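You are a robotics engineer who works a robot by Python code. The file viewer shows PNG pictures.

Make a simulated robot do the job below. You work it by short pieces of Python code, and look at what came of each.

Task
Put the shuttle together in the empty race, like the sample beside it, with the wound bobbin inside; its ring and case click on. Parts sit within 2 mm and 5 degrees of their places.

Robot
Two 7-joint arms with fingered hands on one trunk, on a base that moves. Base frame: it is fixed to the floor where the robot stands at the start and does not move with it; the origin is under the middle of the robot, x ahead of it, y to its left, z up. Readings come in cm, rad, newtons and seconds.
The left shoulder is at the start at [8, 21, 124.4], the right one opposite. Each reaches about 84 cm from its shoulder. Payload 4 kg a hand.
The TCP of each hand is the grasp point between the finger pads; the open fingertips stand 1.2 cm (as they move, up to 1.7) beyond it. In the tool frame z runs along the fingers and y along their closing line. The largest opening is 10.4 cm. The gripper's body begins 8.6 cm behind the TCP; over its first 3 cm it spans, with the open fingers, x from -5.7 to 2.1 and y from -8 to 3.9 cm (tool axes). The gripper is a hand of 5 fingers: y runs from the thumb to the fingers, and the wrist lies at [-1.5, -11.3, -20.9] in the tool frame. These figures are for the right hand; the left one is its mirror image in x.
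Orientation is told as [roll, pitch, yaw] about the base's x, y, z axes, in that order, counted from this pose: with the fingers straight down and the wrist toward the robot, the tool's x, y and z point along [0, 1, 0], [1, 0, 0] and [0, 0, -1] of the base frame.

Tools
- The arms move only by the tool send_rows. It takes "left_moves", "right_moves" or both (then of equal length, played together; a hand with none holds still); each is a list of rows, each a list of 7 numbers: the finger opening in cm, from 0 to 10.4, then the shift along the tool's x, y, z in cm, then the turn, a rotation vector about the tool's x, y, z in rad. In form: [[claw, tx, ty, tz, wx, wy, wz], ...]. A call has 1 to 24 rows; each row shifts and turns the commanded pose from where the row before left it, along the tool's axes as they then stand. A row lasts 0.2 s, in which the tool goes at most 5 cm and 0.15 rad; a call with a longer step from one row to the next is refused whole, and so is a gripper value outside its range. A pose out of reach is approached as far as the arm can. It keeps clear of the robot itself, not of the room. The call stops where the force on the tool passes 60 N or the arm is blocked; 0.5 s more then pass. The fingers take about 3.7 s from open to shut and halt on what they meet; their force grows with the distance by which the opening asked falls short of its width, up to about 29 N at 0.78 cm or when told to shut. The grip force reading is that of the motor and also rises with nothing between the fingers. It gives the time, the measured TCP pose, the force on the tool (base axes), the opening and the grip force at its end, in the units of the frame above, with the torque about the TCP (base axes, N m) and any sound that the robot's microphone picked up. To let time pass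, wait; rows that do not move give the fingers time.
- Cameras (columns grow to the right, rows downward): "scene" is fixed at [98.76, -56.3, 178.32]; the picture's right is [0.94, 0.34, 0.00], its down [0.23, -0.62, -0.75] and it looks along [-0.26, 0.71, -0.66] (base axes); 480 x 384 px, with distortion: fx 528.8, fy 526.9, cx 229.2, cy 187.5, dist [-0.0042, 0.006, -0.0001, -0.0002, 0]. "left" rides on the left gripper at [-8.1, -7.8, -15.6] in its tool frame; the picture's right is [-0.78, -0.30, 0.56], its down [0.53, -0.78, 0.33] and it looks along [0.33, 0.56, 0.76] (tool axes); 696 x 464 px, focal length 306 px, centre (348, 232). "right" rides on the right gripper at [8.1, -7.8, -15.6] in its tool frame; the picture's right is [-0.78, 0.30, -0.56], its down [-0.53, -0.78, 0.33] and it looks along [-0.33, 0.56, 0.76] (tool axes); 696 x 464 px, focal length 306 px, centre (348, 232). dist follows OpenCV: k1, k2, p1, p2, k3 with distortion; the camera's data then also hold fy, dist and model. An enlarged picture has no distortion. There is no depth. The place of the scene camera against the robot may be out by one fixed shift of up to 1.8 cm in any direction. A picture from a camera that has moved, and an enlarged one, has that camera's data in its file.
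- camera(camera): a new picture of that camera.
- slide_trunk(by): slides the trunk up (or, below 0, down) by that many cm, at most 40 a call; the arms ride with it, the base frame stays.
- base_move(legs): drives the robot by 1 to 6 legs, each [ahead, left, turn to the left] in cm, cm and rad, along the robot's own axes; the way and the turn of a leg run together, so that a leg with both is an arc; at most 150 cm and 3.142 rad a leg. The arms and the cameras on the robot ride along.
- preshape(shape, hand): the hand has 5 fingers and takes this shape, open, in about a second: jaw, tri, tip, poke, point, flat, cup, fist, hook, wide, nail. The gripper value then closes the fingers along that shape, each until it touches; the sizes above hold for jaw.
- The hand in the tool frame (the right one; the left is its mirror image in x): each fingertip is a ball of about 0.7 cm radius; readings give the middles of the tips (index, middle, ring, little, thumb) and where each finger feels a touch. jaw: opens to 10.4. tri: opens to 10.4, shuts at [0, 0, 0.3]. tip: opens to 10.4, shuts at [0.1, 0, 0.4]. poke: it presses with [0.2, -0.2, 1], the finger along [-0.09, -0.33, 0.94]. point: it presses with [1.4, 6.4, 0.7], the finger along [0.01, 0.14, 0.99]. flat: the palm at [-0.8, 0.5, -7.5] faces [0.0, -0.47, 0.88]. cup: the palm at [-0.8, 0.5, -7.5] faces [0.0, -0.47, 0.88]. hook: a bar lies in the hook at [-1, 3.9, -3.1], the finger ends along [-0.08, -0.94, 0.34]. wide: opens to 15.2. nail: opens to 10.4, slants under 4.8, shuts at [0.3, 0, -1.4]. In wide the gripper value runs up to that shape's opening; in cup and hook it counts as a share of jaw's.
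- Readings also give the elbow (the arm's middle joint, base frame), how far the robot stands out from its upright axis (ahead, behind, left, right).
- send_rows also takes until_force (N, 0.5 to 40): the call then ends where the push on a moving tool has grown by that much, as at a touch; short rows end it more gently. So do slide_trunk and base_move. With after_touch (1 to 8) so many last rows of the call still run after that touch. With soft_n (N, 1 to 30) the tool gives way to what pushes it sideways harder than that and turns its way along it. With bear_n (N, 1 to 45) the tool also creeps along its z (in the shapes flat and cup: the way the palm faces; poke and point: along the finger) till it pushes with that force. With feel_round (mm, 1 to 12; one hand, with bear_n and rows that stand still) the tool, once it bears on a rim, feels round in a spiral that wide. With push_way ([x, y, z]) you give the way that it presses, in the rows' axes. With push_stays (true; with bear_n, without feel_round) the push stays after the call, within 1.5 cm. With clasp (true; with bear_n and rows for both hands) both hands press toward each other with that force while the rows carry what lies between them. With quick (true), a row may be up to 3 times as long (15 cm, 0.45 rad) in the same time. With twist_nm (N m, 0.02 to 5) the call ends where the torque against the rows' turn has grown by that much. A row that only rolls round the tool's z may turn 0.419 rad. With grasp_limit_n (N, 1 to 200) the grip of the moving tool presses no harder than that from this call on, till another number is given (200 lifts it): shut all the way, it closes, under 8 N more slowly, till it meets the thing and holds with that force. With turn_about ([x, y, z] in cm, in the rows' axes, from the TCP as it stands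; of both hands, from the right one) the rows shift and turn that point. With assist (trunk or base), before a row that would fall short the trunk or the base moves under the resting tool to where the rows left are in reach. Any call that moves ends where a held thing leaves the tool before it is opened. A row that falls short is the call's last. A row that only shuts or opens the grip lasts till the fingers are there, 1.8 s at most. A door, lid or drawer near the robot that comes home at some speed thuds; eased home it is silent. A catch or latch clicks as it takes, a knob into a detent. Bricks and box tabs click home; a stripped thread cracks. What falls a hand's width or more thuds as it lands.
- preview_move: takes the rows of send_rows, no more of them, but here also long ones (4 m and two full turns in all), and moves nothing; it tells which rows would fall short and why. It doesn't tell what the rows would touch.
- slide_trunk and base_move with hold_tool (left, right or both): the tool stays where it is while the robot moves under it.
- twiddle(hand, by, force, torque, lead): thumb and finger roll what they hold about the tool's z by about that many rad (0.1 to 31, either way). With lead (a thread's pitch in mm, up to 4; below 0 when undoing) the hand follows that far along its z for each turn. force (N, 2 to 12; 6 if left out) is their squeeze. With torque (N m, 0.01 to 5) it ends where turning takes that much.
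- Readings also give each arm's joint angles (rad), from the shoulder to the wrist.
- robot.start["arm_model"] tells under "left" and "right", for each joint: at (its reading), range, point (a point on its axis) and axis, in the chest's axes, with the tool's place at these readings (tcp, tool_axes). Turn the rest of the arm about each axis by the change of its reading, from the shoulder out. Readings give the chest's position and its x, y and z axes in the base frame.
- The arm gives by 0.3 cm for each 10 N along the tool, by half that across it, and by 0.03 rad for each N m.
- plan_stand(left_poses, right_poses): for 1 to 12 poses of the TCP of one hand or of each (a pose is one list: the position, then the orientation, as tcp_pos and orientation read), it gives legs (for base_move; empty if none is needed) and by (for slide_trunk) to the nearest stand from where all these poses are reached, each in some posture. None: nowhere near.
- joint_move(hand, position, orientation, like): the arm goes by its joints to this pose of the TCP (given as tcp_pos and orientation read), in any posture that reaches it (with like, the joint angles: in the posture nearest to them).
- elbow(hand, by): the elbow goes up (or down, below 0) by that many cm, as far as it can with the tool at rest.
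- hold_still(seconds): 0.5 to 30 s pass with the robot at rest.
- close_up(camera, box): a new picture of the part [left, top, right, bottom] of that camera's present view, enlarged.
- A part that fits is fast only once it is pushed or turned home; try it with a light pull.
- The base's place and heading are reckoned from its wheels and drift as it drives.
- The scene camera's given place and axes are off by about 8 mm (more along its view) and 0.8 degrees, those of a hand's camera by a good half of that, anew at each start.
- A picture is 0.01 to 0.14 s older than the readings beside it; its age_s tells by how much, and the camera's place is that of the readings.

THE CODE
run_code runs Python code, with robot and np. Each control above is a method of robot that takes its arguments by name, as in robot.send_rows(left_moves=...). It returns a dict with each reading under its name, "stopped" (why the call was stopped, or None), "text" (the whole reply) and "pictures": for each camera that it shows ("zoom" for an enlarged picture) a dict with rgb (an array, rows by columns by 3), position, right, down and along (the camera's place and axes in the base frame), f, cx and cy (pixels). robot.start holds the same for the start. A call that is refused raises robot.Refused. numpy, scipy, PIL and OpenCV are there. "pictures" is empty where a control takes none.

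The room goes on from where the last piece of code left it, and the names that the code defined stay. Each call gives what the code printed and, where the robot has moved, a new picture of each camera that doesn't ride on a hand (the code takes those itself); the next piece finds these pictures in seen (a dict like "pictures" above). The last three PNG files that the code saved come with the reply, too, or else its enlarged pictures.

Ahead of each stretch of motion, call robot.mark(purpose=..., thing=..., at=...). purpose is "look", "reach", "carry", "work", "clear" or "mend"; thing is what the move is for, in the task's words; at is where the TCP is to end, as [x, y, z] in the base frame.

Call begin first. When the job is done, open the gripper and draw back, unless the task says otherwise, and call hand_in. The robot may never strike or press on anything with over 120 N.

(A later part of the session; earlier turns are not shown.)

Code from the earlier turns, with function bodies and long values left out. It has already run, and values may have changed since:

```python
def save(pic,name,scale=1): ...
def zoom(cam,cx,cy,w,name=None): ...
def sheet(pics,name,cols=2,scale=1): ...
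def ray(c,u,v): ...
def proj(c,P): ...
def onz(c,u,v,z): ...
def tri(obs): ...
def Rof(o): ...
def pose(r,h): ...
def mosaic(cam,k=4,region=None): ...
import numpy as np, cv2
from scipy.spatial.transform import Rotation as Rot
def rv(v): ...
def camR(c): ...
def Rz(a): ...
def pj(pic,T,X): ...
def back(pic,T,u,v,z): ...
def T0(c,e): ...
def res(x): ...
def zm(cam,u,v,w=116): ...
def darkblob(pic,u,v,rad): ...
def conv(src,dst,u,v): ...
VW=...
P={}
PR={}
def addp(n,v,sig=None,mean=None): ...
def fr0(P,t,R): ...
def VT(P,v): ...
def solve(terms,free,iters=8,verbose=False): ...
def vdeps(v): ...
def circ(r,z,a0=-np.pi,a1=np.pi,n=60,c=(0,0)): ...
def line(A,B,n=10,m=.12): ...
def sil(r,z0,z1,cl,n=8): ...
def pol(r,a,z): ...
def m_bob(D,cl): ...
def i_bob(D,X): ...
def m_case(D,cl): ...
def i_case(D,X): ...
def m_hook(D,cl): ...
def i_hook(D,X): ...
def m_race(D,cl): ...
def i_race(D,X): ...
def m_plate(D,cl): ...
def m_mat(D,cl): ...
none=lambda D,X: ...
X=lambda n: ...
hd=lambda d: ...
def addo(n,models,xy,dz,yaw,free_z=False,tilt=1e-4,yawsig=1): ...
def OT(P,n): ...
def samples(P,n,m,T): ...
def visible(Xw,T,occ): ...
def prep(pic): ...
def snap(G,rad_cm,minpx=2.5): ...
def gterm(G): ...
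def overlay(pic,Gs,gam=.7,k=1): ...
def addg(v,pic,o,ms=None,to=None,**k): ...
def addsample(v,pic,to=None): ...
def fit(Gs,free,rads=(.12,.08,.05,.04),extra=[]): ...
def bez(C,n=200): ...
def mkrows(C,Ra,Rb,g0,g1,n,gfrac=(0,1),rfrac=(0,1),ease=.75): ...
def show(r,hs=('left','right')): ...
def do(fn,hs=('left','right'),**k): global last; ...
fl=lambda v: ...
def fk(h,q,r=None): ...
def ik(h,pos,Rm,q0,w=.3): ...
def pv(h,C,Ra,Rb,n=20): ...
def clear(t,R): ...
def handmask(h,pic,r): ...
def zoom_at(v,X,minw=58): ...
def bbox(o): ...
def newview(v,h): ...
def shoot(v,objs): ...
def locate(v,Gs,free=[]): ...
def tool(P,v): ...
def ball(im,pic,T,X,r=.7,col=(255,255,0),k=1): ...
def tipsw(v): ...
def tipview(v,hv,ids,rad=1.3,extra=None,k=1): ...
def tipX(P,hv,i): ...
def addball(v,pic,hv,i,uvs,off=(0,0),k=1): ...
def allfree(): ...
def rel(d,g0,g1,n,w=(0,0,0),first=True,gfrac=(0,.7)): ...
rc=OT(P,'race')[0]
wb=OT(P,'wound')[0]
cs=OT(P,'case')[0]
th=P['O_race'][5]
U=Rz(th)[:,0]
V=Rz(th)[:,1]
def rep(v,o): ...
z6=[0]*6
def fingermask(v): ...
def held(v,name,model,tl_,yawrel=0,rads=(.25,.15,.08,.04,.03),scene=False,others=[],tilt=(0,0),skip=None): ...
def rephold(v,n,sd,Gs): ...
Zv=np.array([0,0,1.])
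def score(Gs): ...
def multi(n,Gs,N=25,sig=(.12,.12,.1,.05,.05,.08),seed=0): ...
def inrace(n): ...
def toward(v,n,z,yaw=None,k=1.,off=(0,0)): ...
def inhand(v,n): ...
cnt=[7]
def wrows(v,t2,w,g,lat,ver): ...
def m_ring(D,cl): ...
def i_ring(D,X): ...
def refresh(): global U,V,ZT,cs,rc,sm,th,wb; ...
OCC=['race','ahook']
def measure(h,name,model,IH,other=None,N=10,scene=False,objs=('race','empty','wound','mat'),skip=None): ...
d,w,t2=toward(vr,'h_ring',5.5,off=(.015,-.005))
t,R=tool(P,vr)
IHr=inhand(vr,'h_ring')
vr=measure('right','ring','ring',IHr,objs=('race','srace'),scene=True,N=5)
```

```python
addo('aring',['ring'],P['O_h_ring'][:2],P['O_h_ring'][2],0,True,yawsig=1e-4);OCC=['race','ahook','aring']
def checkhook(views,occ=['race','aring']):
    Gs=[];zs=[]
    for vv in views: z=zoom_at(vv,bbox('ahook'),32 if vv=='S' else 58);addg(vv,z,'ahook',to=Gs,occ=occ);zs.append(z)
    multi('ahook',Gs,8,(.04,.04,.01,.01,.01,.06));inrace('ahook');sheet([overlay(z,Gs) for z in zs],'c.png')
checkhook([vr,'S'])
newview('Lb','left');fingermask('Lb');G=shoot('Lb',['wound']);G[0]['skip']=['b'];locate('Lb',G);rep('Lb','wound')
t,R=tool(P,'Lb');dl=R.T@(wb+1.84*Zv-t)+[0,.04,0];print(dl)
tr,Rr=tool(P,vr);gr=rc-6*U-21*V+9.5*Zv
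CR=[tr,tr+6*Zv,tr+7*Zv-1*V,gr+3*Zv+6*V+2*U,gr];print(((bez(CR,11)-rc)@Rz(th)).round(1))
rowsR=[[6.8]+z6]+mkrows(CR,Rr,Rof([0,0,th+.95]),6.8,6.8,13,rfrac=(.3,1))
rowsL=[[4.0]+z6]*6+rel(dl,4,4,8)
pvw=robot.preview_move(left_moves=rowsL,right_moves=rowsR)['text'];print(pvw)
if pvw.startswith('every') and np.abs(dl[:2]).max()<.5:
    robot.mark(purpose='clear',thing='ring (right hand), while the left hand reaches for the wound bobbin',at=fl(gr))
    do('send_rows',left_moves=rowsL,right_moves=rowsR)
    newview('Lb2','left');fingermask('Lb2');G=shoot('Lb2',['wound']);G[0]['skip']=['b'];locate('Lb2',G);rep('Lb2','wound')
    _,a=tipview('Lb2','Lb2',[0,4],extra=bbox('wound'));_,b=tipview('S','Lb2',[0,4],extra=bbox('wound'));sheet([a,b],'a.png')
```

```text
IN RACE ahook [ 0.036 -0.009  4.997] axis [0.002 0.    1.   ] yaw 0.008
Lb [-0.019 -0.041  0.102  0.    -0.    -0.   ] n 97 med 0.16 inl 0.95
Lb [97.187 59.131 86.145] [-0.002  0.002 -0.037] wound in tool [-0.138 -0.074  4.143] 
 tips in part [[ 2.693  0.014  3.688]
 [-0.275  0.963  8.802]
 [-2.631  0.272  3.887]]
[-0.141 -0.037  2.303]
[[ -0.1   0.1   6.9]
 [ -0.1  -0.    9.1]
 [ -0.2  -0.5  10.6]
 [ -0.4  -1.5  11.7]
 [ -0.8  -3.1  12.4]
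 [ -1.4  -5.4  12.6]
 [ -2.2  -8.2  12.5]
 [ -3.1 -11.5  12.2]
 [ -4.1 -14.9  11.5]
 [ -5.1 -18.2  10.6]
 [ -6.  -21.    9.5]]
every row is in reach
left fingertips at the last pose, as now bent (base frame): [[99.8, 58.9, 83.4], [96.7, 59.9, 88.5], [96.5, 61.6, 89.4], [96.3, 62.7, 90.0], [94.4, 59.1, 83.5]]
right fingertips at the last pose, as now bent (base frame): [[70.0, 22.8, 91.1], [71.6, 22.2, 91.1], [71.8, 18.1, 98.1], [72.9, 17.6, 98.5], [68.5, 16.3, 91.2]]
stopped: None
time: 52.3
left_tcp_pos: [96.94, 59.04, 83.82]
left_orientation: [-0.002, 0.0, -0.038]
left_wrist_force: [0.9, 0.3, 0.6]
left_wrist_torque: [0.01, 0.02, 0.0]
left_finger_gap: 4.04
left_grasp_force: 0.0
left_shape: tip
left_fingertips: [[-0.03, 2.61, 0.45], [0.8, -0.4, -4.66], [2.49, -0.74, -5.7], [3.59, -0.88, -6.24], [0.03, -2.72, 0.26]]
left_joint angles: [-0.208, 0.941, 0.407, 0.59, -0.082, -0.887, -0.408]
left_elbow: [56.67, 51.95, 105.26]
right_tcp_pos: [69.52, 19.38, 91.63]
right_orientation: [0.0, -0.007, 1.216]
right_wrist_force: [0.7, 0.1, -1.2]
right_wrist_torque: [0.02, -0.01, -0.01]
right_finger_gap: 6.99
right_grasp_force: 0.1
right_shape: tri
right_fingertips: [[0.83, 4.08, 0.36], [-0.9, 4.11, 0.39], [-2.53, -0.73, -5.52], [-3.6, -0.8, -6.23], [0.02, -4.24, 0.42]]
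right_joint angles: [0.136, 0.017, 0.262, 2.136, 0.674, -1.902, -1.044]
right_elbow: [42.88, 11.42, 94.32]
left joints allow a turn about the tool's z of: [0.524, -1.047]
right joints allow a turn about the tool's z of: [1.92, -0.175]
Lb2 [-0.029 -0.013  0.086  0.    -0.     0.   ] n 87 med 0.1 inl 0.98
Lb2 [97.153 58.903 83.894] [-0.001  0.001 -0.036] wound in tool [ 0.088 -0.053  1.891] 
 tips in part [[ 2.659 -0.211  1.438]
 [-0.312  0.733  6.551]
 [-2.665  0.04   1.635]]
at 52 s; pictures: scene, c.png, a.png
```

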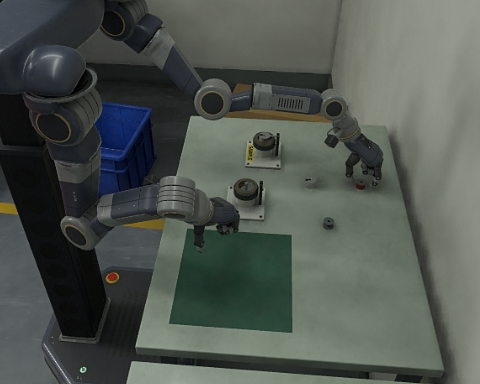

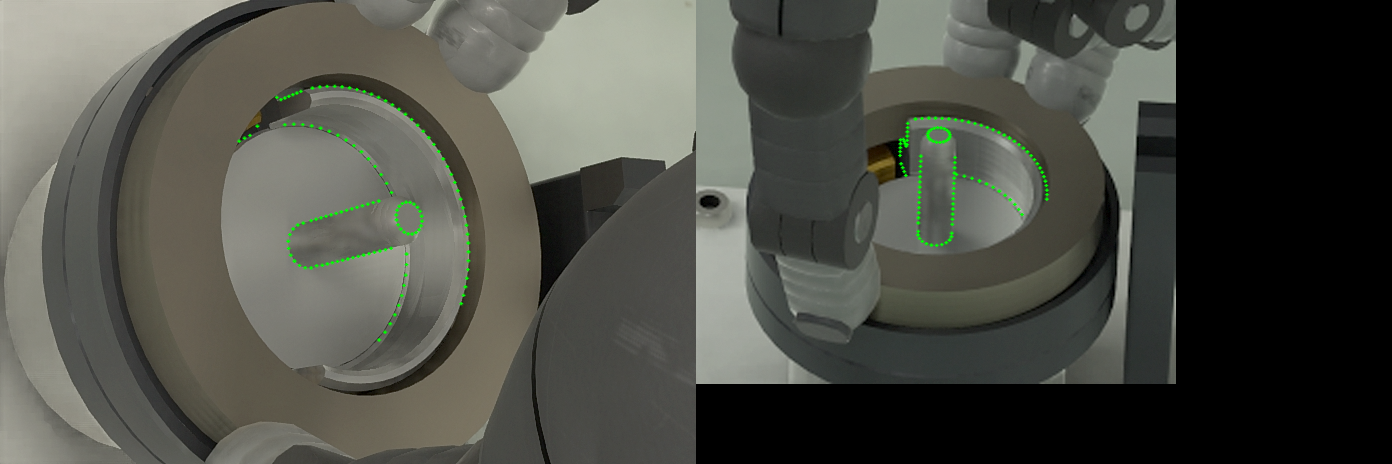

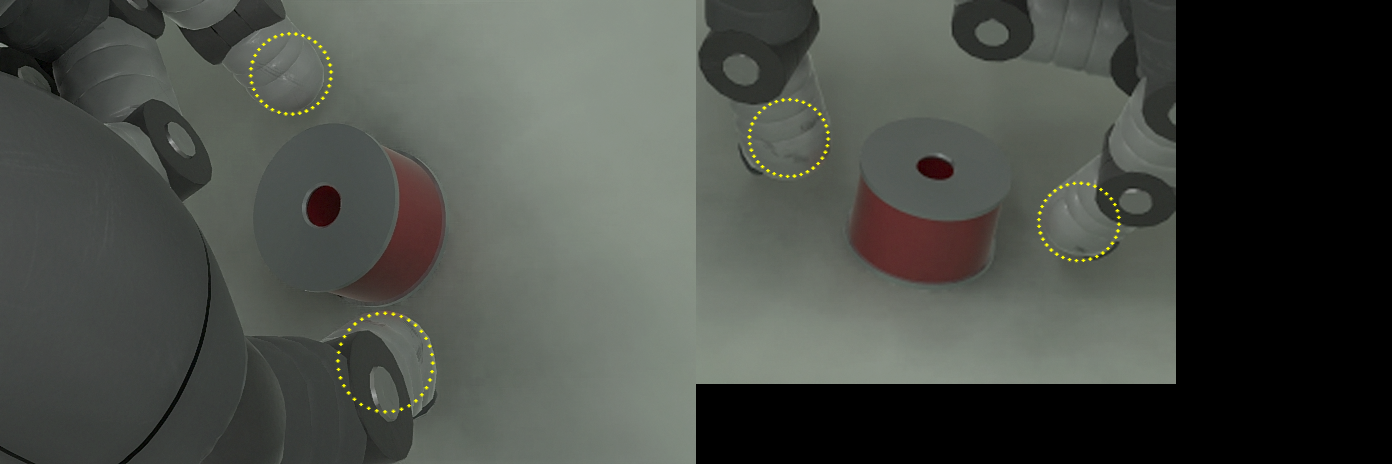

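```python
robot.mark(purpose='reach',thing='wound bobbin',at=fl(wb+1.82*Zv))
r=do('send_rows',('left',),left_moves=[[3.5,.03,0,.07,0,0,0],[1.6]+z6,[1.6]+z6,[1.6]+z6],grasp_limit_n=8)
newview('Lb3','left');_,a=tipview('Lb3','Lb3',[0,4],extra=bbox('wound'));_,b=tipview('S','Lb3',[0,4],extra=bbox('wound'));sheet([a,b],'b.png')
if 'left_touch' in r and r['left_grasp_force']>5:
    robot.mark(purpose='carry',thing='wound bobbin',at=fl(rc+7.8*Zv))
    do('send_rows',('left',),left_moves=[[1.6,0,0,-d,0,0,0] for d in (.4,.9,1.3)])
    newview('Lb4','left');fingermask('Lb4');Ga,za=held('Lb4','bob','bob',[.05,-.05,1.82],scene=True);sd=multi('h_bob',Ga,10);rephold('Lb4','h_bob',sd,Ga)
    sheet([overlay(z,Ga) for z in za],'a.png')
newview('RW','right');fingermask('RW');G=shoot('RW',['race','srace','case','empty','mat'])
for g in G:
    if g['o']=='race': g['occ']=OCC
locate('RW',G);GRW=G;sheet([VW['RW']['pic'],overlay(VW['RW']['z']['race'],G)],'c.png')
```

```text
stopped: None
time: 54.7
left_tcp_pos: [97.16, 59.01, 83.63]
left_orientation: [-0.002, 0.0, -0.038]
left_wrist_force: [0.1, 0.8, 0.4]
left_mean force: [0.0, 0.04, 0.2]
left_wrist_torque: [0.0, 0.0, 0.0]
left_finger_gap: 2.38
left_grasp_force: 8.7
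left_shape: tip
left_fingertips: [[0.06, 1.79, 0.25], [0.8, -0.33, -5.53], [2.47, -0.74, -6.31], [3.6, -0.77, -6.8], [0.0, -1.83, 0.27]]
left_touch: [[-0.07, 1.23, 0.29], -, -, -, [0.04, -1.2, 0.23]]
left_joint angles: [-0.206, 0.942, 0.407, 0.586, -0.082, -0.883, -0.41]
left_elbow: [56.83, 52.07, 105.3]
left joints allow a turn about the tool's z of: [0.524, -1.047]
stopped: None
time: 55.7
left_tcp_pos: [97.21, 59.08, 86.37]
left_orientation: [-0.002, 0.0, -0.038]
left_wrist_force: [0.9, -0.4, -0.5]
left_wrist_torque: [0.03, 0.02, -0.01]
left_finger_gap: 2.38
left_grasp_force: 7.9
left_shape: tip
left_fingertips: [[0.06, 1.79, 0.25], [0.77, -0.31, -5.88], [2.53, -0.42, -6.57], [3.72, -0.64, -6.97], [0.0, -1.83, 0.27]]
left_touch: [[0.0, 1.31, 0.36], -, -, -, [-0.06, -1.26, 0.22]]
left_joint angles: [-0.218, 0.949, 0.401, 0.663, -0.086, -0.965, -0.398]
left_elbow: [56.84, 51.75, 105.43]
left joints allow a turn about the tool's z of: [0.524, -1.047]
h_bob [97.146 58.994  2.745  0.002  0.027 -0.035] sd [0.009 0.009 0.008 0.004 0.005 0.   ] 
 in tool [-0.005 -0.023  1.613] axis in tool [ 0.003 -0.025  1.   ] yawrel 0.0 inl [('Lb4', 87, 0.98), ('S', 128, 0.84)]
h_bob [97.146 58.994  2.745  0.002  0.026 -0.035] sd [0.009 0.009 0.008 0.004 0.005 0.   ] 
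 in tool [-0.004 -0.023  1.613] axis in tool [ 0.003 -0.025  1.   ] yawrel 0.0 inl [('Lb4', 87, 0.97), ('S', 128, 0.84)]
RW [-0.055  0.089 -0.043  0.001 -0.001 -0.001] n 660 med 0.49 inl 0.88
at 56 s; pictures: scene, b.png, a.png, c.png
```

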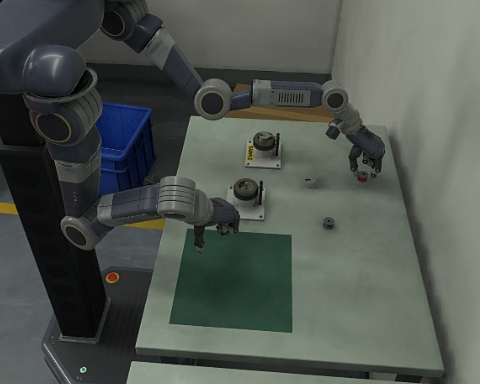

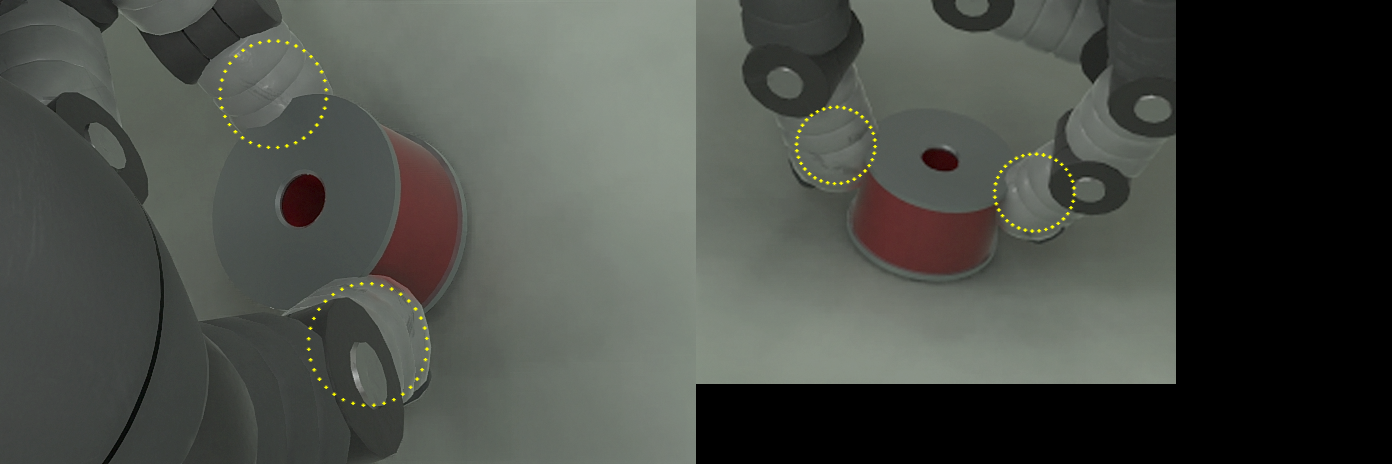

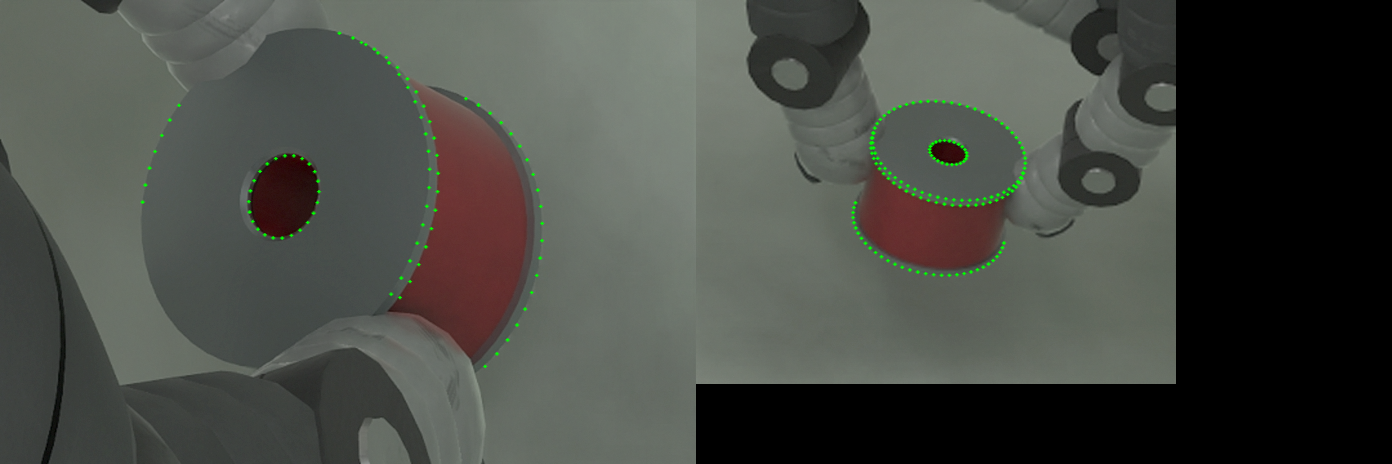

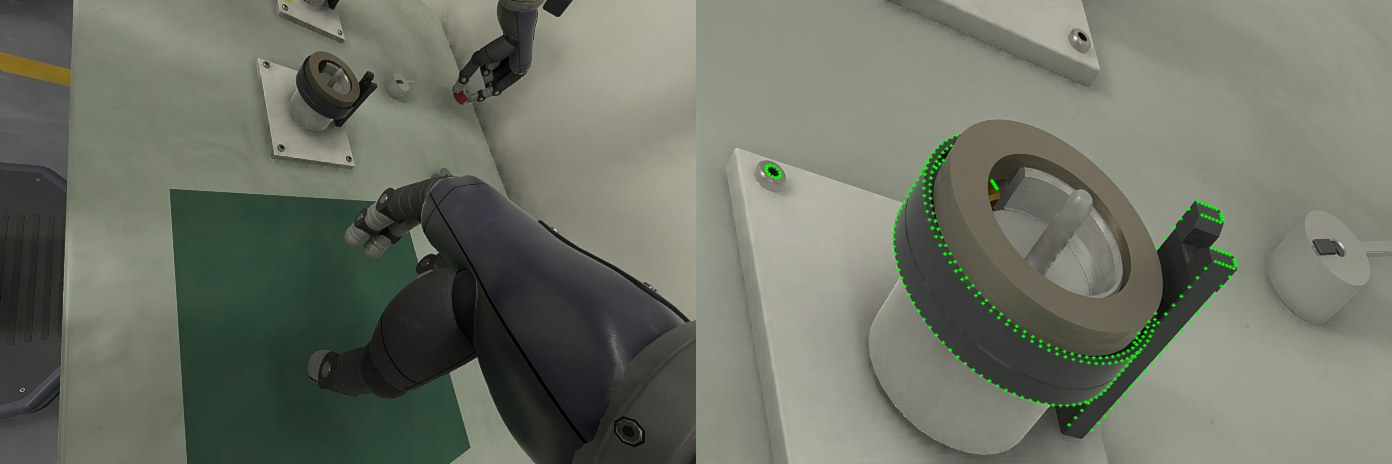

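```python
IH=inhand('Lb4','h_bob');tl,Rl=tool(P,'Lb4');ho=(OT(P,'ahook')[0]-rc)@Rz(th)
d,w,gl=toward('Lb4','h_bob',8.0,th-.7,off=ho[:2])
CL=[tl,tl+8*Zv-4*U,gl+8*U+4*V+4*Zv,gl+3.5*Zv,gl];print(((bez(CL,11)-rc)@Rz(th)).round(1))
rowsL=mkrows(CL,Rl,Rl@rv(w),1.6,1.6,17,ease=.9)
pvw=robot.preview_move(left_moves=rowsL)['text'];print(pvw)
if pvw.startswith('every'):
    robot.mark(purpose='carry',thing='wound bobbin',at=fl(rc+7.8*Zv))
    do('send_rows',left_moves=rowsL)
    v=measure('left','bob','bob',IH,'RW',scene=True,objs=('race','empty','mat'))
```

```text
[[30.9  9.7  4.4]
 [28.5  9.4  7.2]
 [24.9  8.6  9.3]
 [20.6  7.4 10.8]
 [16.1  6.  11.8]
 [11.7  4.6 12.3]
 [ 7.7  3.1 12.5]
 [ 4.4  1.9 12.3]
 [ 2.   0.9 11.7]
 [ 0.5  0.2 10.8]
 [ 0.   0.   9.6]]
every row is in reach
left fingertips at the last pose, as now bent (base frame): [[71.4, 40.8, 91.3], [69.7, 42.5, 97.4], [70.3, 44.1, 98.1], [70.6, 45.3, 98.5], [68.2, 42.3, 91.3]]
stopped: None
time: 59.6
left_tcp_pos: [69.82, 41.56, 91.51]
left_orientation: [0.0, -0.023, -0.434]
left_wrist_force: [0.5, -0.2, 0.0]
left_wrist_torque: [0.0, -0.03, -0.01]
left_finger_gap: 2.17
left_grasp_force: 7.6
left_shape: tip
left_fingertips: [[-0.2, 1.72, 0.39], [0.77, -0.31, -5.88], [2.53, -0.42, -6.57], [3.72, -0.64, -6.97], [0.04, -1.7, 0.31]]
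left_touch: [[-0.14, 1.3, 0.33], -, -, -, [-0.04, -1.19, 0.21]]
left_joint angles: [-0.684, 0.136, 0.304, 2.007, 0.162, -1.497, -0.286]
left_elbow: [35.4, 49.83, 94.26]
right_tcp_pos: [69.56, 19.41, 91.65]
right_orientation: [-0.001, -0.005, 1.216]
right_wrist_force: [0.5, -0.4, -0.1]
right_wrist_torque: [0.0, 0.0, -0.02]
right_finger_gap: 6.99
right_grasp_force: 0.0
right_shape: tri
right_fingertips: [[0.83, 4.08, 0.36], [-0.9, 4.11, 0.39], [-2.53, -0.73, -5.52], [-3.6, -0.8, -6.23], [0.02, -4.24, 0.42]]
right_joint angles: [0.134, 0.021, 0.258, 2.133, 0.67, -1.902, -1.042]
right_elbow: [43.16, 11.4, 94.4]
left joints allow a turn about the tool's z of: [3.665, -3.84]
L15 [-0.115  0.072  0.054 -0.    -0.002  0.001] n 286 med 1.97 inl 0.4
h_bob [69.834 41.558  7.908  0.005  0.006 -0.433] sd [0.007 0.01  0.007 0.003 0.004 0.   ] 
 in tool [ 0.183 -0.054  1.597] axis in tool [ 0.005 -0.033  0.999] yawrel 0.0 inl [('L15', 13, 0.54), ('RW', 128, 0.91), ('S', 116, 0.89)]
IN RACE h_bob [-0.025  0.091  7.908] axis [ 0.004 -0.007  1.   ] yaw -0.698
at 60 s; pictures: scene, a.png
```

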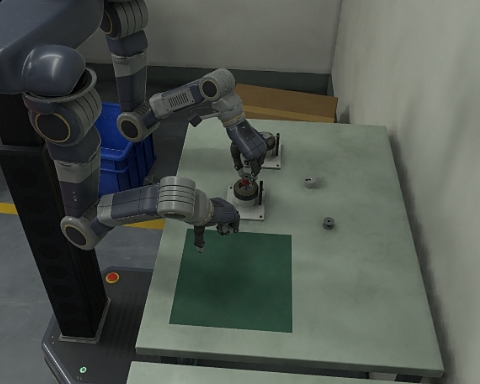

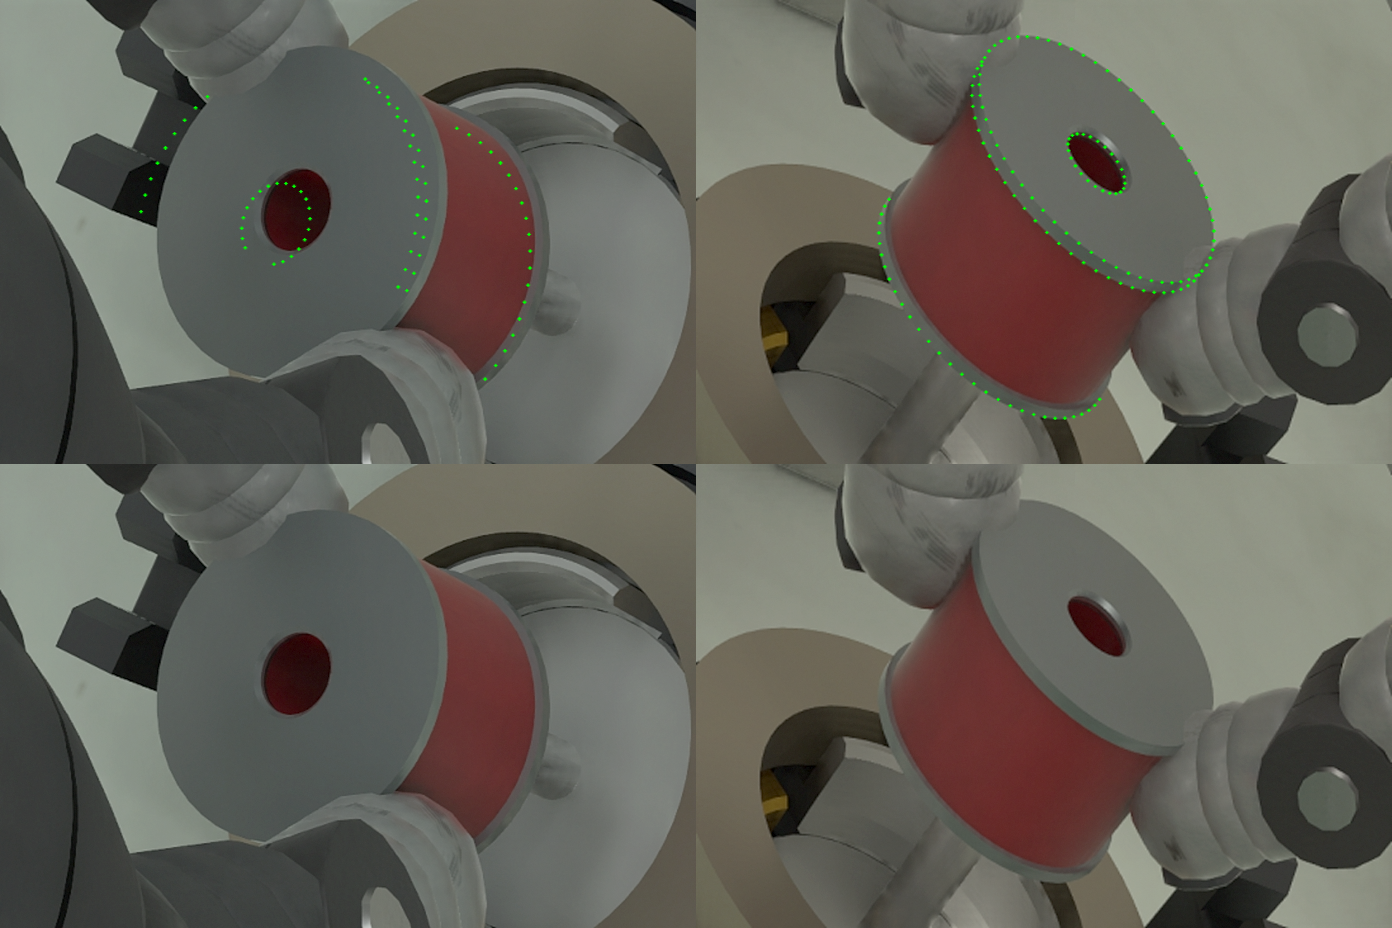

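```python
def locate(v,Gs,free=[],N=10):
    k='N_'+v;old=PR[k];PR[k]=(old[0],old[1]*[5,5,5,2,2,2]);rng=np.random.default_rng(1);best=(-1,None)
    for i in range(N):
        P[k]=np.r_[rng.normal(size=3)*.15*(i>0),0,0,0];fit(Gs,[k],(.25,.15,.08,.04,.03));s=score(Gs)
        if s>best[0]:best=(s,P[k].copy())
    P[k]=best[1];sd,c=fit(Gs,[k],(.03,));PR[k]=old
    rs=np.concatenate([gterm(G)[1](P) for G in Gs if len(G['I'])]);print(v,P[k],'n',len(rs),'med',np.median(abs(rs)).round(2),'inl',(abs(rs)<1.2).mean().round(2));return sd
def raceview(h,objs,occ=[]):
    cnt[0]+=1;v=h[0].upper()+str(cnt[0]);newview(v,h);fingermask(v);G=shoot(v,objs)
    addg(v,VW[v]['z']['race'],'aring',to=G,only=['ot','it','s'])
    for g in G:
        if g['o'] in('race','aring'): g['occ']=OCC+occ
    VW[v]['G']=G;return v,G
def measure2(name,model,IH,N=10,skip=None):
    n='h_'+name;v,G=raceview('left',('race','empty','mat'),[n])
    def init():
        t,R=tool(P,v);X=t+R@IH[0];Ro=R@IH[1];a=np.cross(Zv,Ro[:,2]);yaw=Rot.from_matrix(rv(-a)@Ro).as_rotvec()[2]
        addo(n,[model],X,X[2]-P['zt'][0],yaw,True,.06,.2 if model in('hook','case') else 1e-4);P['O_'+n][3:5]=a[:2];PR['O_'+n][0][3:5]=a[:2];PR['O_'+n][1][:3]=.3
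    init();locate(v,G);init()
    v2,G2=raceview('right',('race','srace','mat'),[n]);locate(v2,G2,N=4)
    Gs=[];zs=[]
    for vv in [v,v2,'S']:
        z=zoom_at(vv,np.vstack([bbox(n),bbox('aring')]),32 if vv=='S' else 58);addg(vv,z,n,to=Gs,occ=OCC,skip=skip);zs.append(z)
    sd=multi(n,Gs,N,sig=(.08,.08,.08,.03,.03,.06));rephold(v,n,sd,Gs);inrace(n);VW[v]['H']=Gs;VW[v]['mate']=v2
    sheet([overlay(z,Gs) for z in zs]+[overlay(zs[1],[])],'a.png');return v
v=measure2('bob','bob',IH)
sheet([VW[v]['pic'],overlay(VW[v]['z']['race'],VW[v]['G'])],'b.png');print(ho)
```

```text
L16 [-0.053  0.268  0.192  0.002  0.001 -0.002] n 541 med 0.03 inl 0.93
R17 [-0.085  0.093 -0.057  0.001 -0.002 -0.001] n 607 med 0.48 inl 0.89
h_bob [69.844 41.579  7.896  0.005  0.006 -0.435] sd [0.007 0.007 0.005 0.003 0.004 0.   ] 
 in tool [0.021 0.023 1.715] axis in tool [ 0.005 -0.029  1.   ] yawrel 0.0 inl [('L16', 83, 0.95), ('R17', 133, 0.86), ('S', 112, 0.91)]
IN RACE h_bob [-0.009  0.108  7.896] axis [ 0.004 -0.007  1.   ] yaw -0.701
[ 0.036 -0.009  4.997]
at 60 s; pictures: a.png, b.png
```

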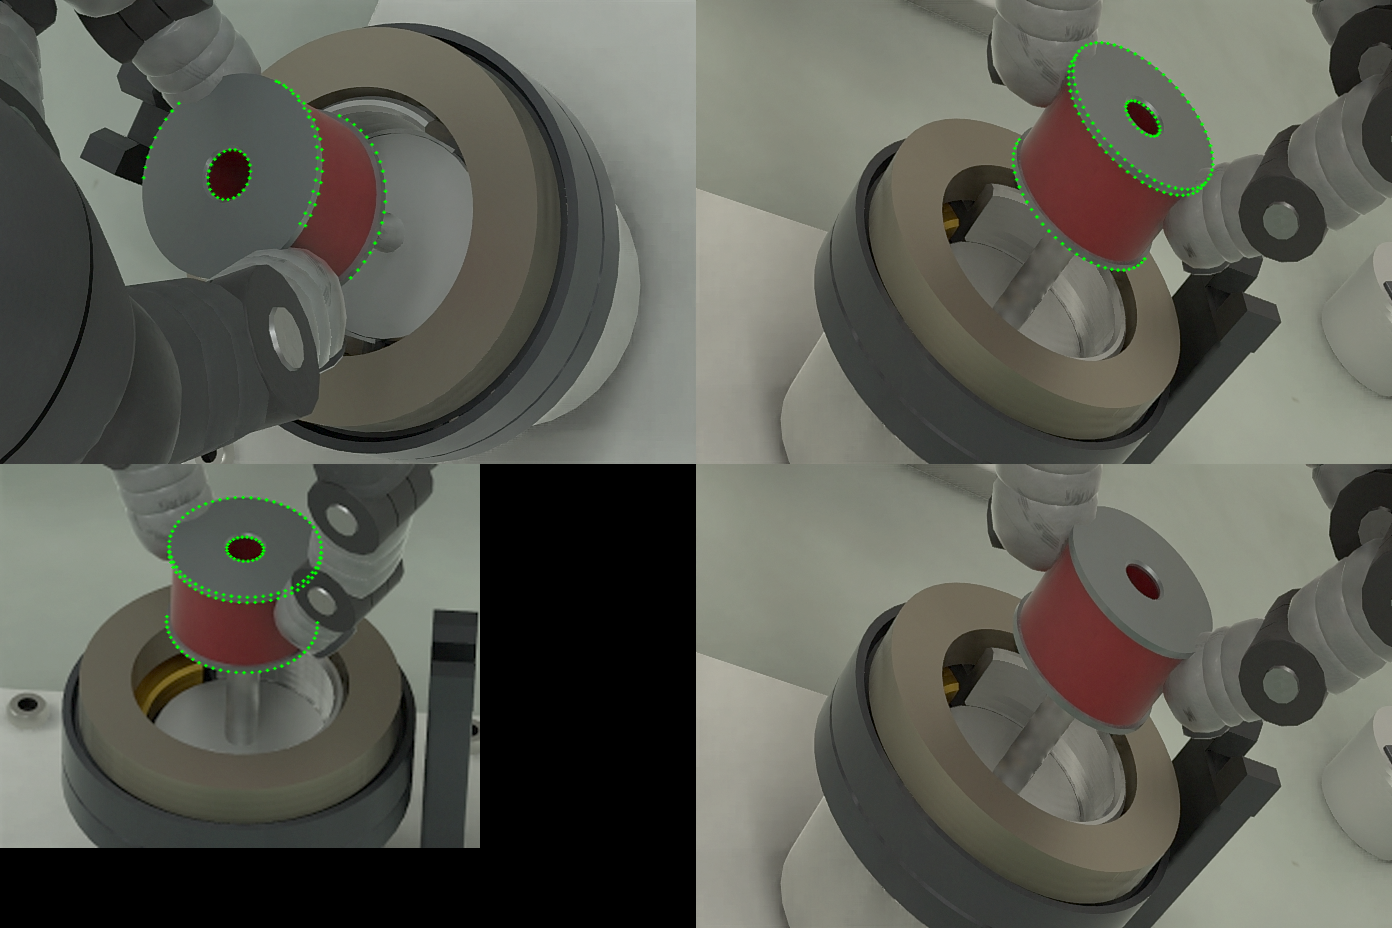

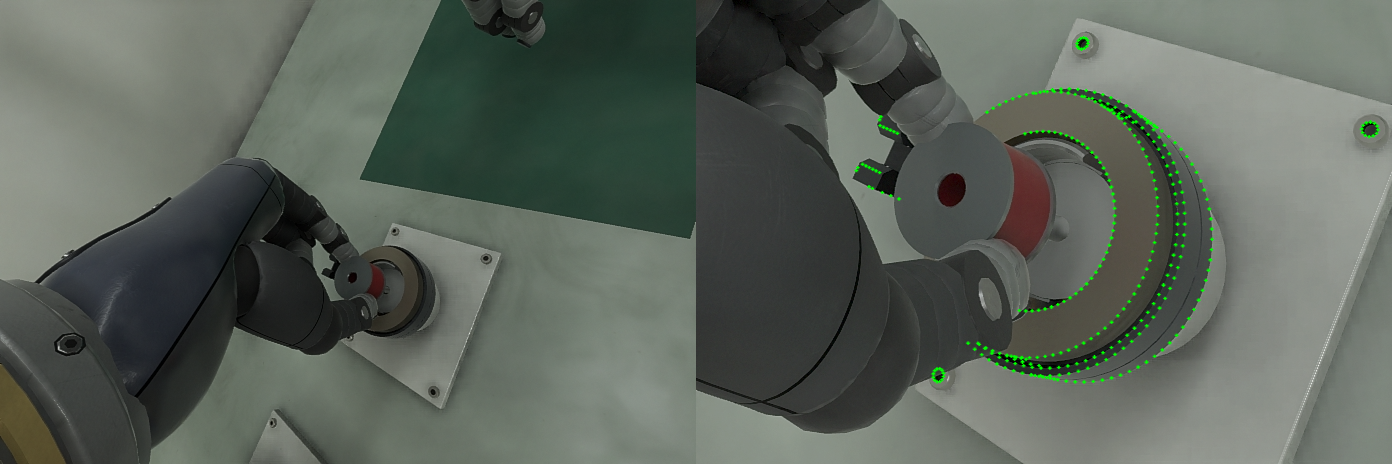

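```python
d,w,t2=toward(v,'h_bob',6.08,off=ho[:2]);print(d,w,t2);IH=inhand(v,'h_bob')
robot.mark(purpose='carry',thing='wound bobbin',at=fl(t2))
do('send_rows',('left',),left_moves=wrows(v,t2,w,1.6,[.8,1,1,1,1,1,1,1],[.05,.13,.24,.38,.55,.73,.89,1]),until_force=3.5)
v=measure2('bob','bob',IH,N=6)
```

```text
[-0.052  0.057  1.818] [-0.008 -0.002 -0.   ] [69.846 41.497 89.797]
stopped: stopped in row 8 (left hand): the force on the tool changed by as much as was asked; the commanded pose now lies on the row's line, as far along as the tool got
time: 62.0
left_tcp_pos: [69.79, 41.45, 89.97]
left_orientation: [-0.001, -0.034, -0.436]
left_wrist_force: [0.2, 1.7, 1.1]
left_wrist_torque: [0.01, 0.06, -0.03]
left_finger_gap: 2.25
left_grasp_force: 8.0
left_shape: tip
left_fingertips: [[-0.2, 1.72, 0.39], [0.77, -0.31, -5.88], [2.53, -0.42, -6.57], [3.72, -0.64, -6.97], [-0.03, -1.77, 0.26]]
left_touch: [[-0.08, 1.31, 0.28], -, -, -, [-0.15, -1.45, 0.4]]
left_joint angles: [-0.686, 0.091, 0.3, 1.981, 0.176, -1.417, -0.288]
left_elbow: [34.24, 50.35, 94.39]
left joints allow a turn about the tool's z of: [3.665, -3.84]
stopped in row 8 (left hand): the force on the tool changed by as much as was asked; the commanded pose now lies on the row's line, as far along as the tool got
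L18 [-0.004 -0.036 -0.039 -0.001 -0.     0.001] n 498 med 0.03 inl 0.92
R19 [-0.081  0.089 -0.06   0.001 -0.002 -0.001] n 571 med 0.49 inl 0.85
h_bob [69.84  41.489  6.198  0.002  0.001 -0.435] sd [0.007 0.007 0.005 0.003 0.003 0.   ] 
 in tool [ 0.003 -0.01   1.672] axis in tool [ 0.005 -0.033  0.999] yawrel -0.0 inl [('L18', 85, 0.89), ('R19', 135, 0.87), ('S', 113, 0.85)]
IN RACE h_bob [-0.036  0.022  6.198] axis [ 0.    -0.002  1.   ] yaw -0.701
at 62 s; pictures: scene, a.png
```

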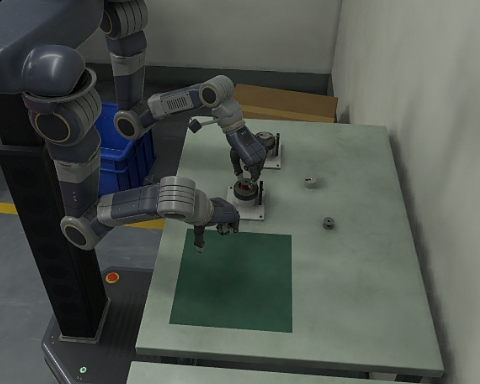

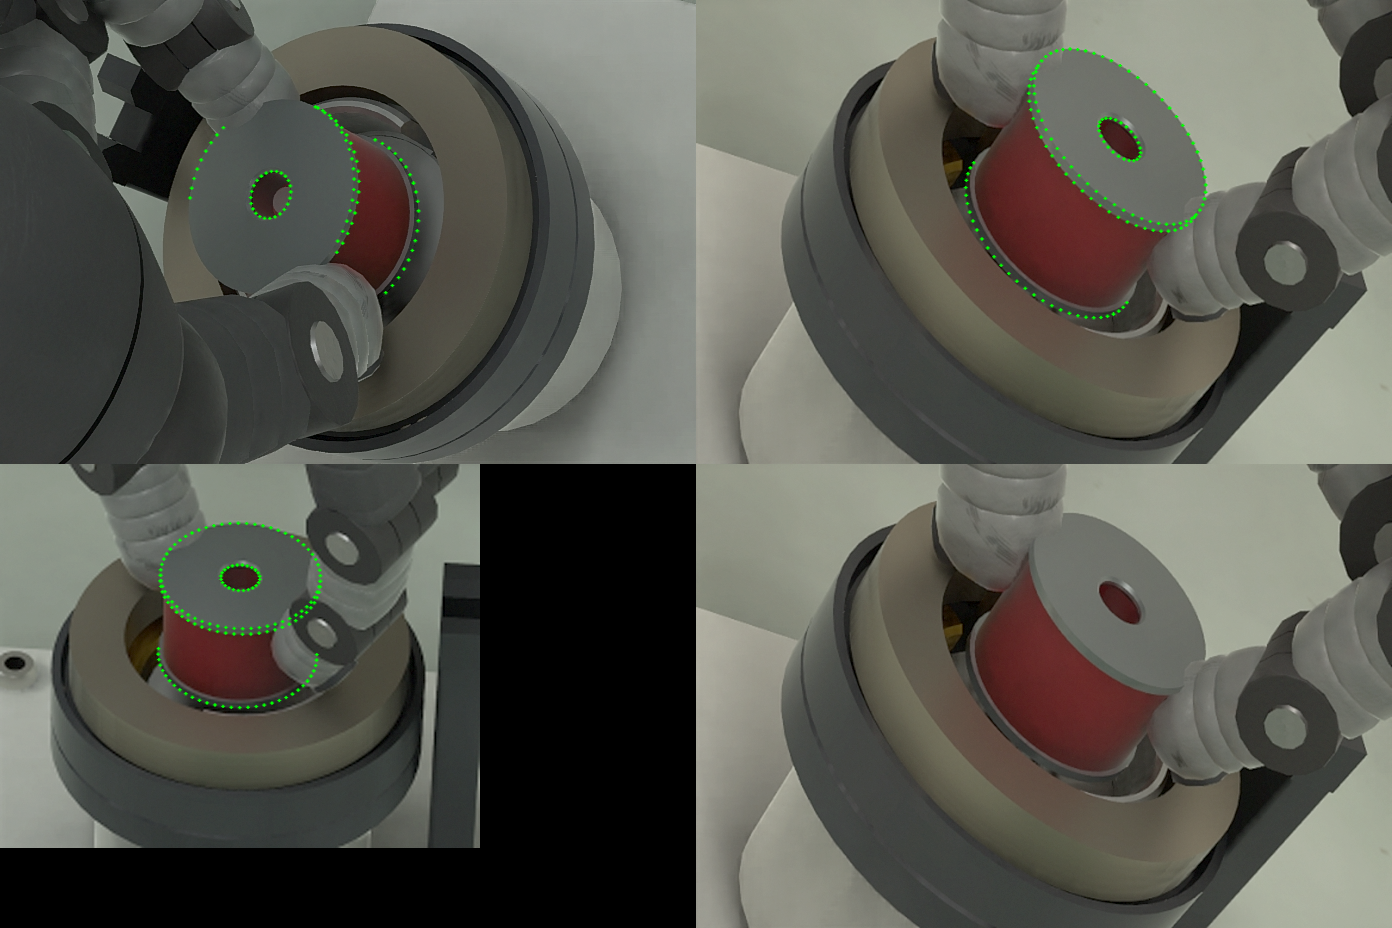

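```python
t,R=tool(P,v);t2=t+2.8*Zv
robot.mark(purpose='clear',thing='wound bobbin',at=fl(t2))
do('send_rows',('left',),left_moves=[[2.4,0,0,-.06,0,0,0],[3.4]+z6]+wrows(v,t2,[0,0,0],3.4,[0,0,0,0],[.12,.37,.68,1]))
addo('abob',['bob'],P['O_ahook'][:2],5.29,0,True,.02,1e-4)
def check(n,N=8,skip=None,sig=(.04,.04,.08,.01,.01,.04),name='a.png'):
    v,G=raceview('left',('race','empty','mat'),[n]);locate(v,G);v2,G2=raceview('right',('race','srace','mat'),[n]);locate(v2,G2,N=4)
    Gs=[];zs=[]
    for vv in [v,v2,'S']:
        z=zoom_at(vv,np.vstack([bbox(n),bbox('aring')]),32 if vv=='S' else 58);addg(vv,z,n,to=Gs,occ=[o for o in OCC if o!=n],skip=skip);zs.append(z)
    multi(n,Gs,N,sig);inrace(n);sheet([overlay(z,Gs) for z in zs]+[overlay(zs[0],[])],name);return v,v2
v,v2=check('abob');checkhook([v,v2],['race','aring','abob'])
```

```text
stopped: None
time: 64.1
left_tcp_pos: [69.81, 41.51, 92.84]
left_orientation: [-0.001, -0.036, -0.436]
left_wrist_force: [1.4, -0.5, 0.2]
left_wrist_torque: [0.01, 0.01, -0.01]
left_finger_gap: 3.59
left_grasp_force: 0.0
left_shape: tip
left_fingertips: [[-0.11, 2.42, 0.45], [0.86, -0.42, -4.7], [2.51, -0.68, -5.44], [3.63, -0.88, -6.18], [0.09, -2.47, 0.35]]
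left_joint angles: [-0.675, 0.155, 0.297, 2.03, 0.162, -1.527, -0.283]
left_elbow: [35.7, 49.77, 94.2]
left joints allow a turn about the tool's z of: [3.665, -3.84]
L20 [-0.064  0.066  0.141  0.    -0.001  0.001] n 612 med 0.4 inl 0.92
R21 [-0.062  0.089 -0.063  0.001 -0.002 -0.001] n 637 med 0.48 inl 0.89
IN RACE abob [0.019 0.006 5.288] axis [-0.001 -0.     1.   ] yaw -0.266
IN RACE ahook [0.022 0.015 4.984] axis [-0.004 -0.002  1.   ] yaw 0.018
at 64 s; pictures: scene, a.png, c.png
```

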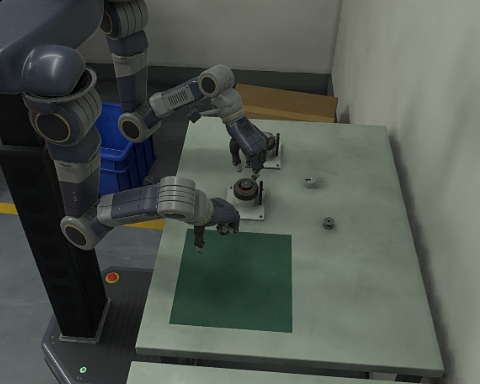

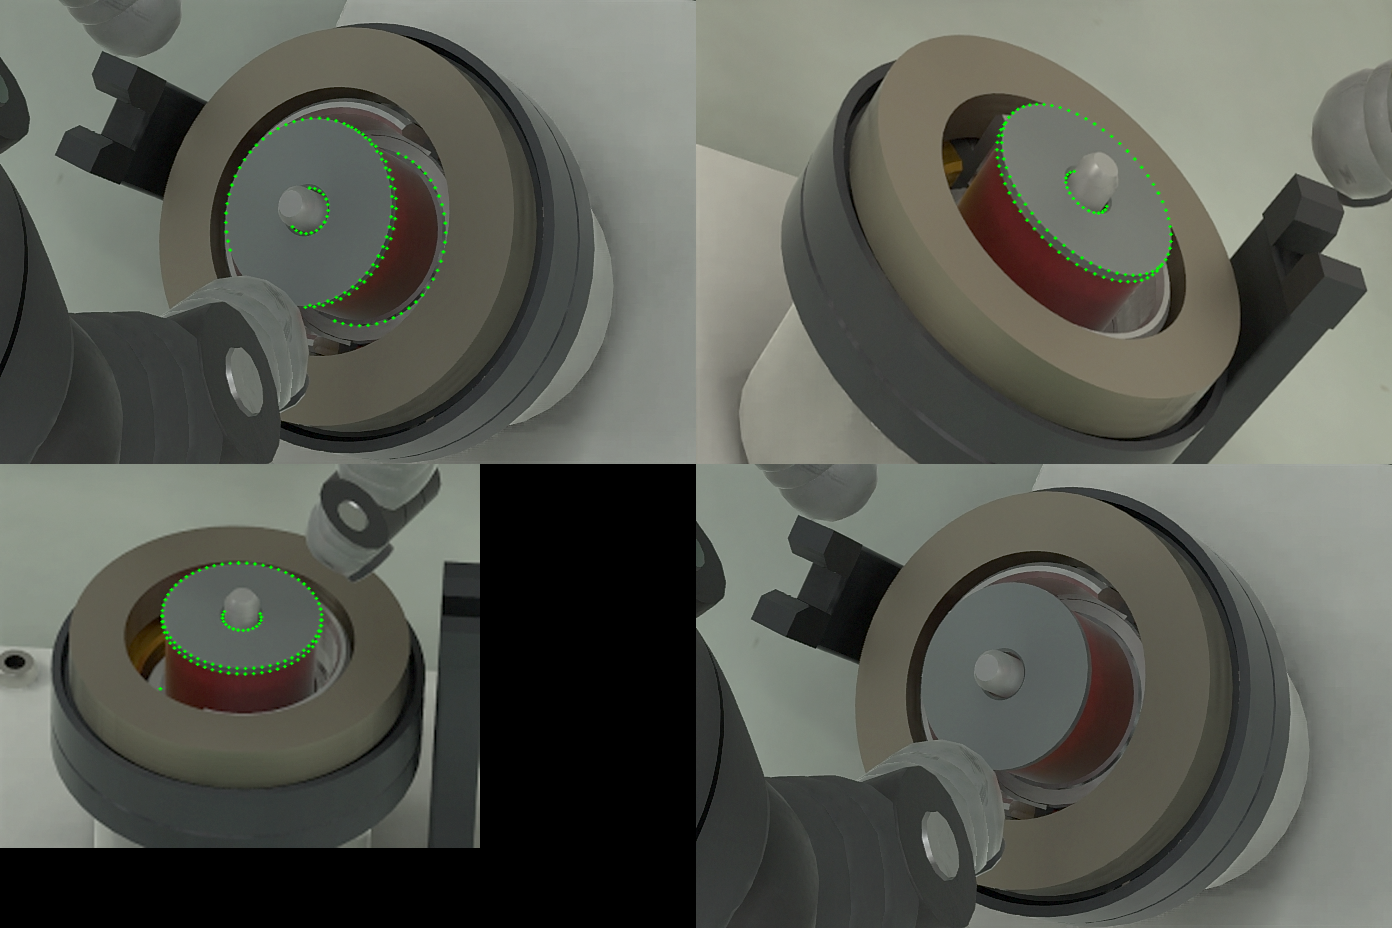

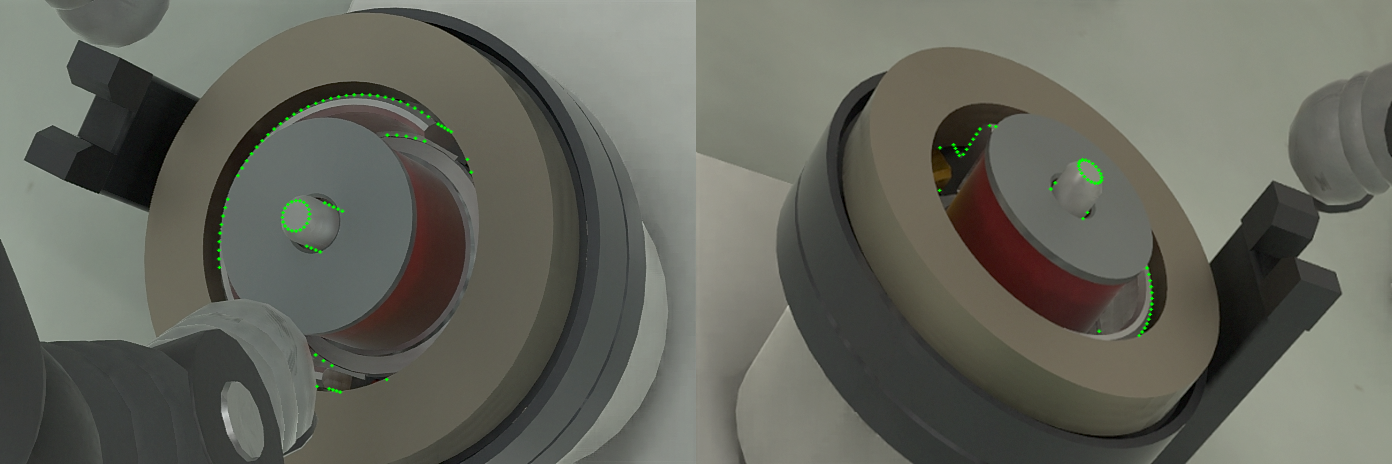

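```python
OCC=['race','ahook','aring','abob']
robot.mark(purpose='reach',thing='bobbin case',at=fl(cs+2.33*Zv))
do('preshape',('left',),shape='tri',hand='left')
tl,Rl=tool(P,v);yc=P['O_case'][5]-np.pi/2;gl=cs+4.6*Zv
CL=[tl,tl+6*U+3*V+1.5*Zv,gl+6*Zv,gl]
rowsL=mkrows(CL,Rl,Rof([0,0,yc]),10.2,4.4,13,gfrac=(0,.85))
pvw=robot.preview_move(left_moves=rowsL)['text'];print(pvw)
if pvw.startswith('every'):
    do('send_rows',('left',),left_moves=rowsL)
    newview('Lc','left');fingermask('Lc');G=shoot('Lc',['case','empty','mat','race'])
    for g in G:
        if g['o']=='race':g['occ']=OCC
    locate('Lc',G);rep('Lc','case')
    _,a=tipview('Lc','Lc',[0,1,4],extra=bbox('case'));_,b=tipview('S','Lc',[0,1,4],extra=bbox('case'));sheet([a,b,VW['Lc']['pic'],overlay(VW['Lc']['z']['case'],G)],'a.png')
```

```text
stopped: None
time: 65.0
left_tcp_pos: [69.82, 41.5, 92.81]
left_orientation: [0.0, -0.035, -0.436]
left_wrist_force: [-0.7, 0.2, 0.3]
left_wrist_torque: [0.01, 0.01, -0.05]
left_finger_gap: 9.55
left_grasp_force: 0.1
left_shape: tri
left_fingertips: [[-0.82, 5.81, 0.29], [0.91, 5.34, 0.38], [2.51, -0.68, -5.44], [3.63, -0.88, -6.18], [0.04, -5.79, 0.27]]
left_joint angles: [-0.675, 0.157, 0.297, 2.028, 0.162, -1.527, -0.283]
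left_elbow: [36.09, 49.91, 94.71]
every row is in reach
left fingertips at the last pose, as now bent (base frame): [[86.7, 49.6, 86.3], [88.0, 50.7, 86.2], [85.6, 56.8, 92.1], [86.5, 57.5, 92.8], [80.5, 59.7, 86.3]]
stopped: None
time: 68.1
left_tcp_pos: [83.96, 54.76, 86.51]
left_orientation: [0.0, -0.005, -0.951]
left_wrist_force: [-0.6, 0.4, 0.8]
left_wrist_torque: [-0.01, 0.02, 0.0]
left_finger_gap: 4.39
left_grasp_force: 0.1
left_shape: tri
left_fingertips: [[-0.92, 2.85, 0.43], [0.78, 2.9, 0.44], [2.51, -0.68, -5.44], [3.63, -0.88, -6.18], [0.0, -3.12, 0.35]]
left_joint angles: [-0.152, 0.71, 0.339, 1.066, 0.412, -1.581, -1.3]
left_elbow: [51.71, 52.88, 100.5]
left joints allow a turn about the tool's z of: [0.873, -3.316]
Lc [-0.013 -0.015  0.206 -0.001 -0.001  0.001] n 443 med 0.42 inl 0.89
Lc [83.994 54.802 86.573] [-0.002 -0.003 -0.95 ] case in tool [-0.066 -0.045  4.57 ] 
 tips in part [[-0.847 -2.883  4.149]
 [ 0.853 -2.933  4.136]
 [ 0.073  3.087  4.211]]
at 68 s; pictures: scene, a.png
```

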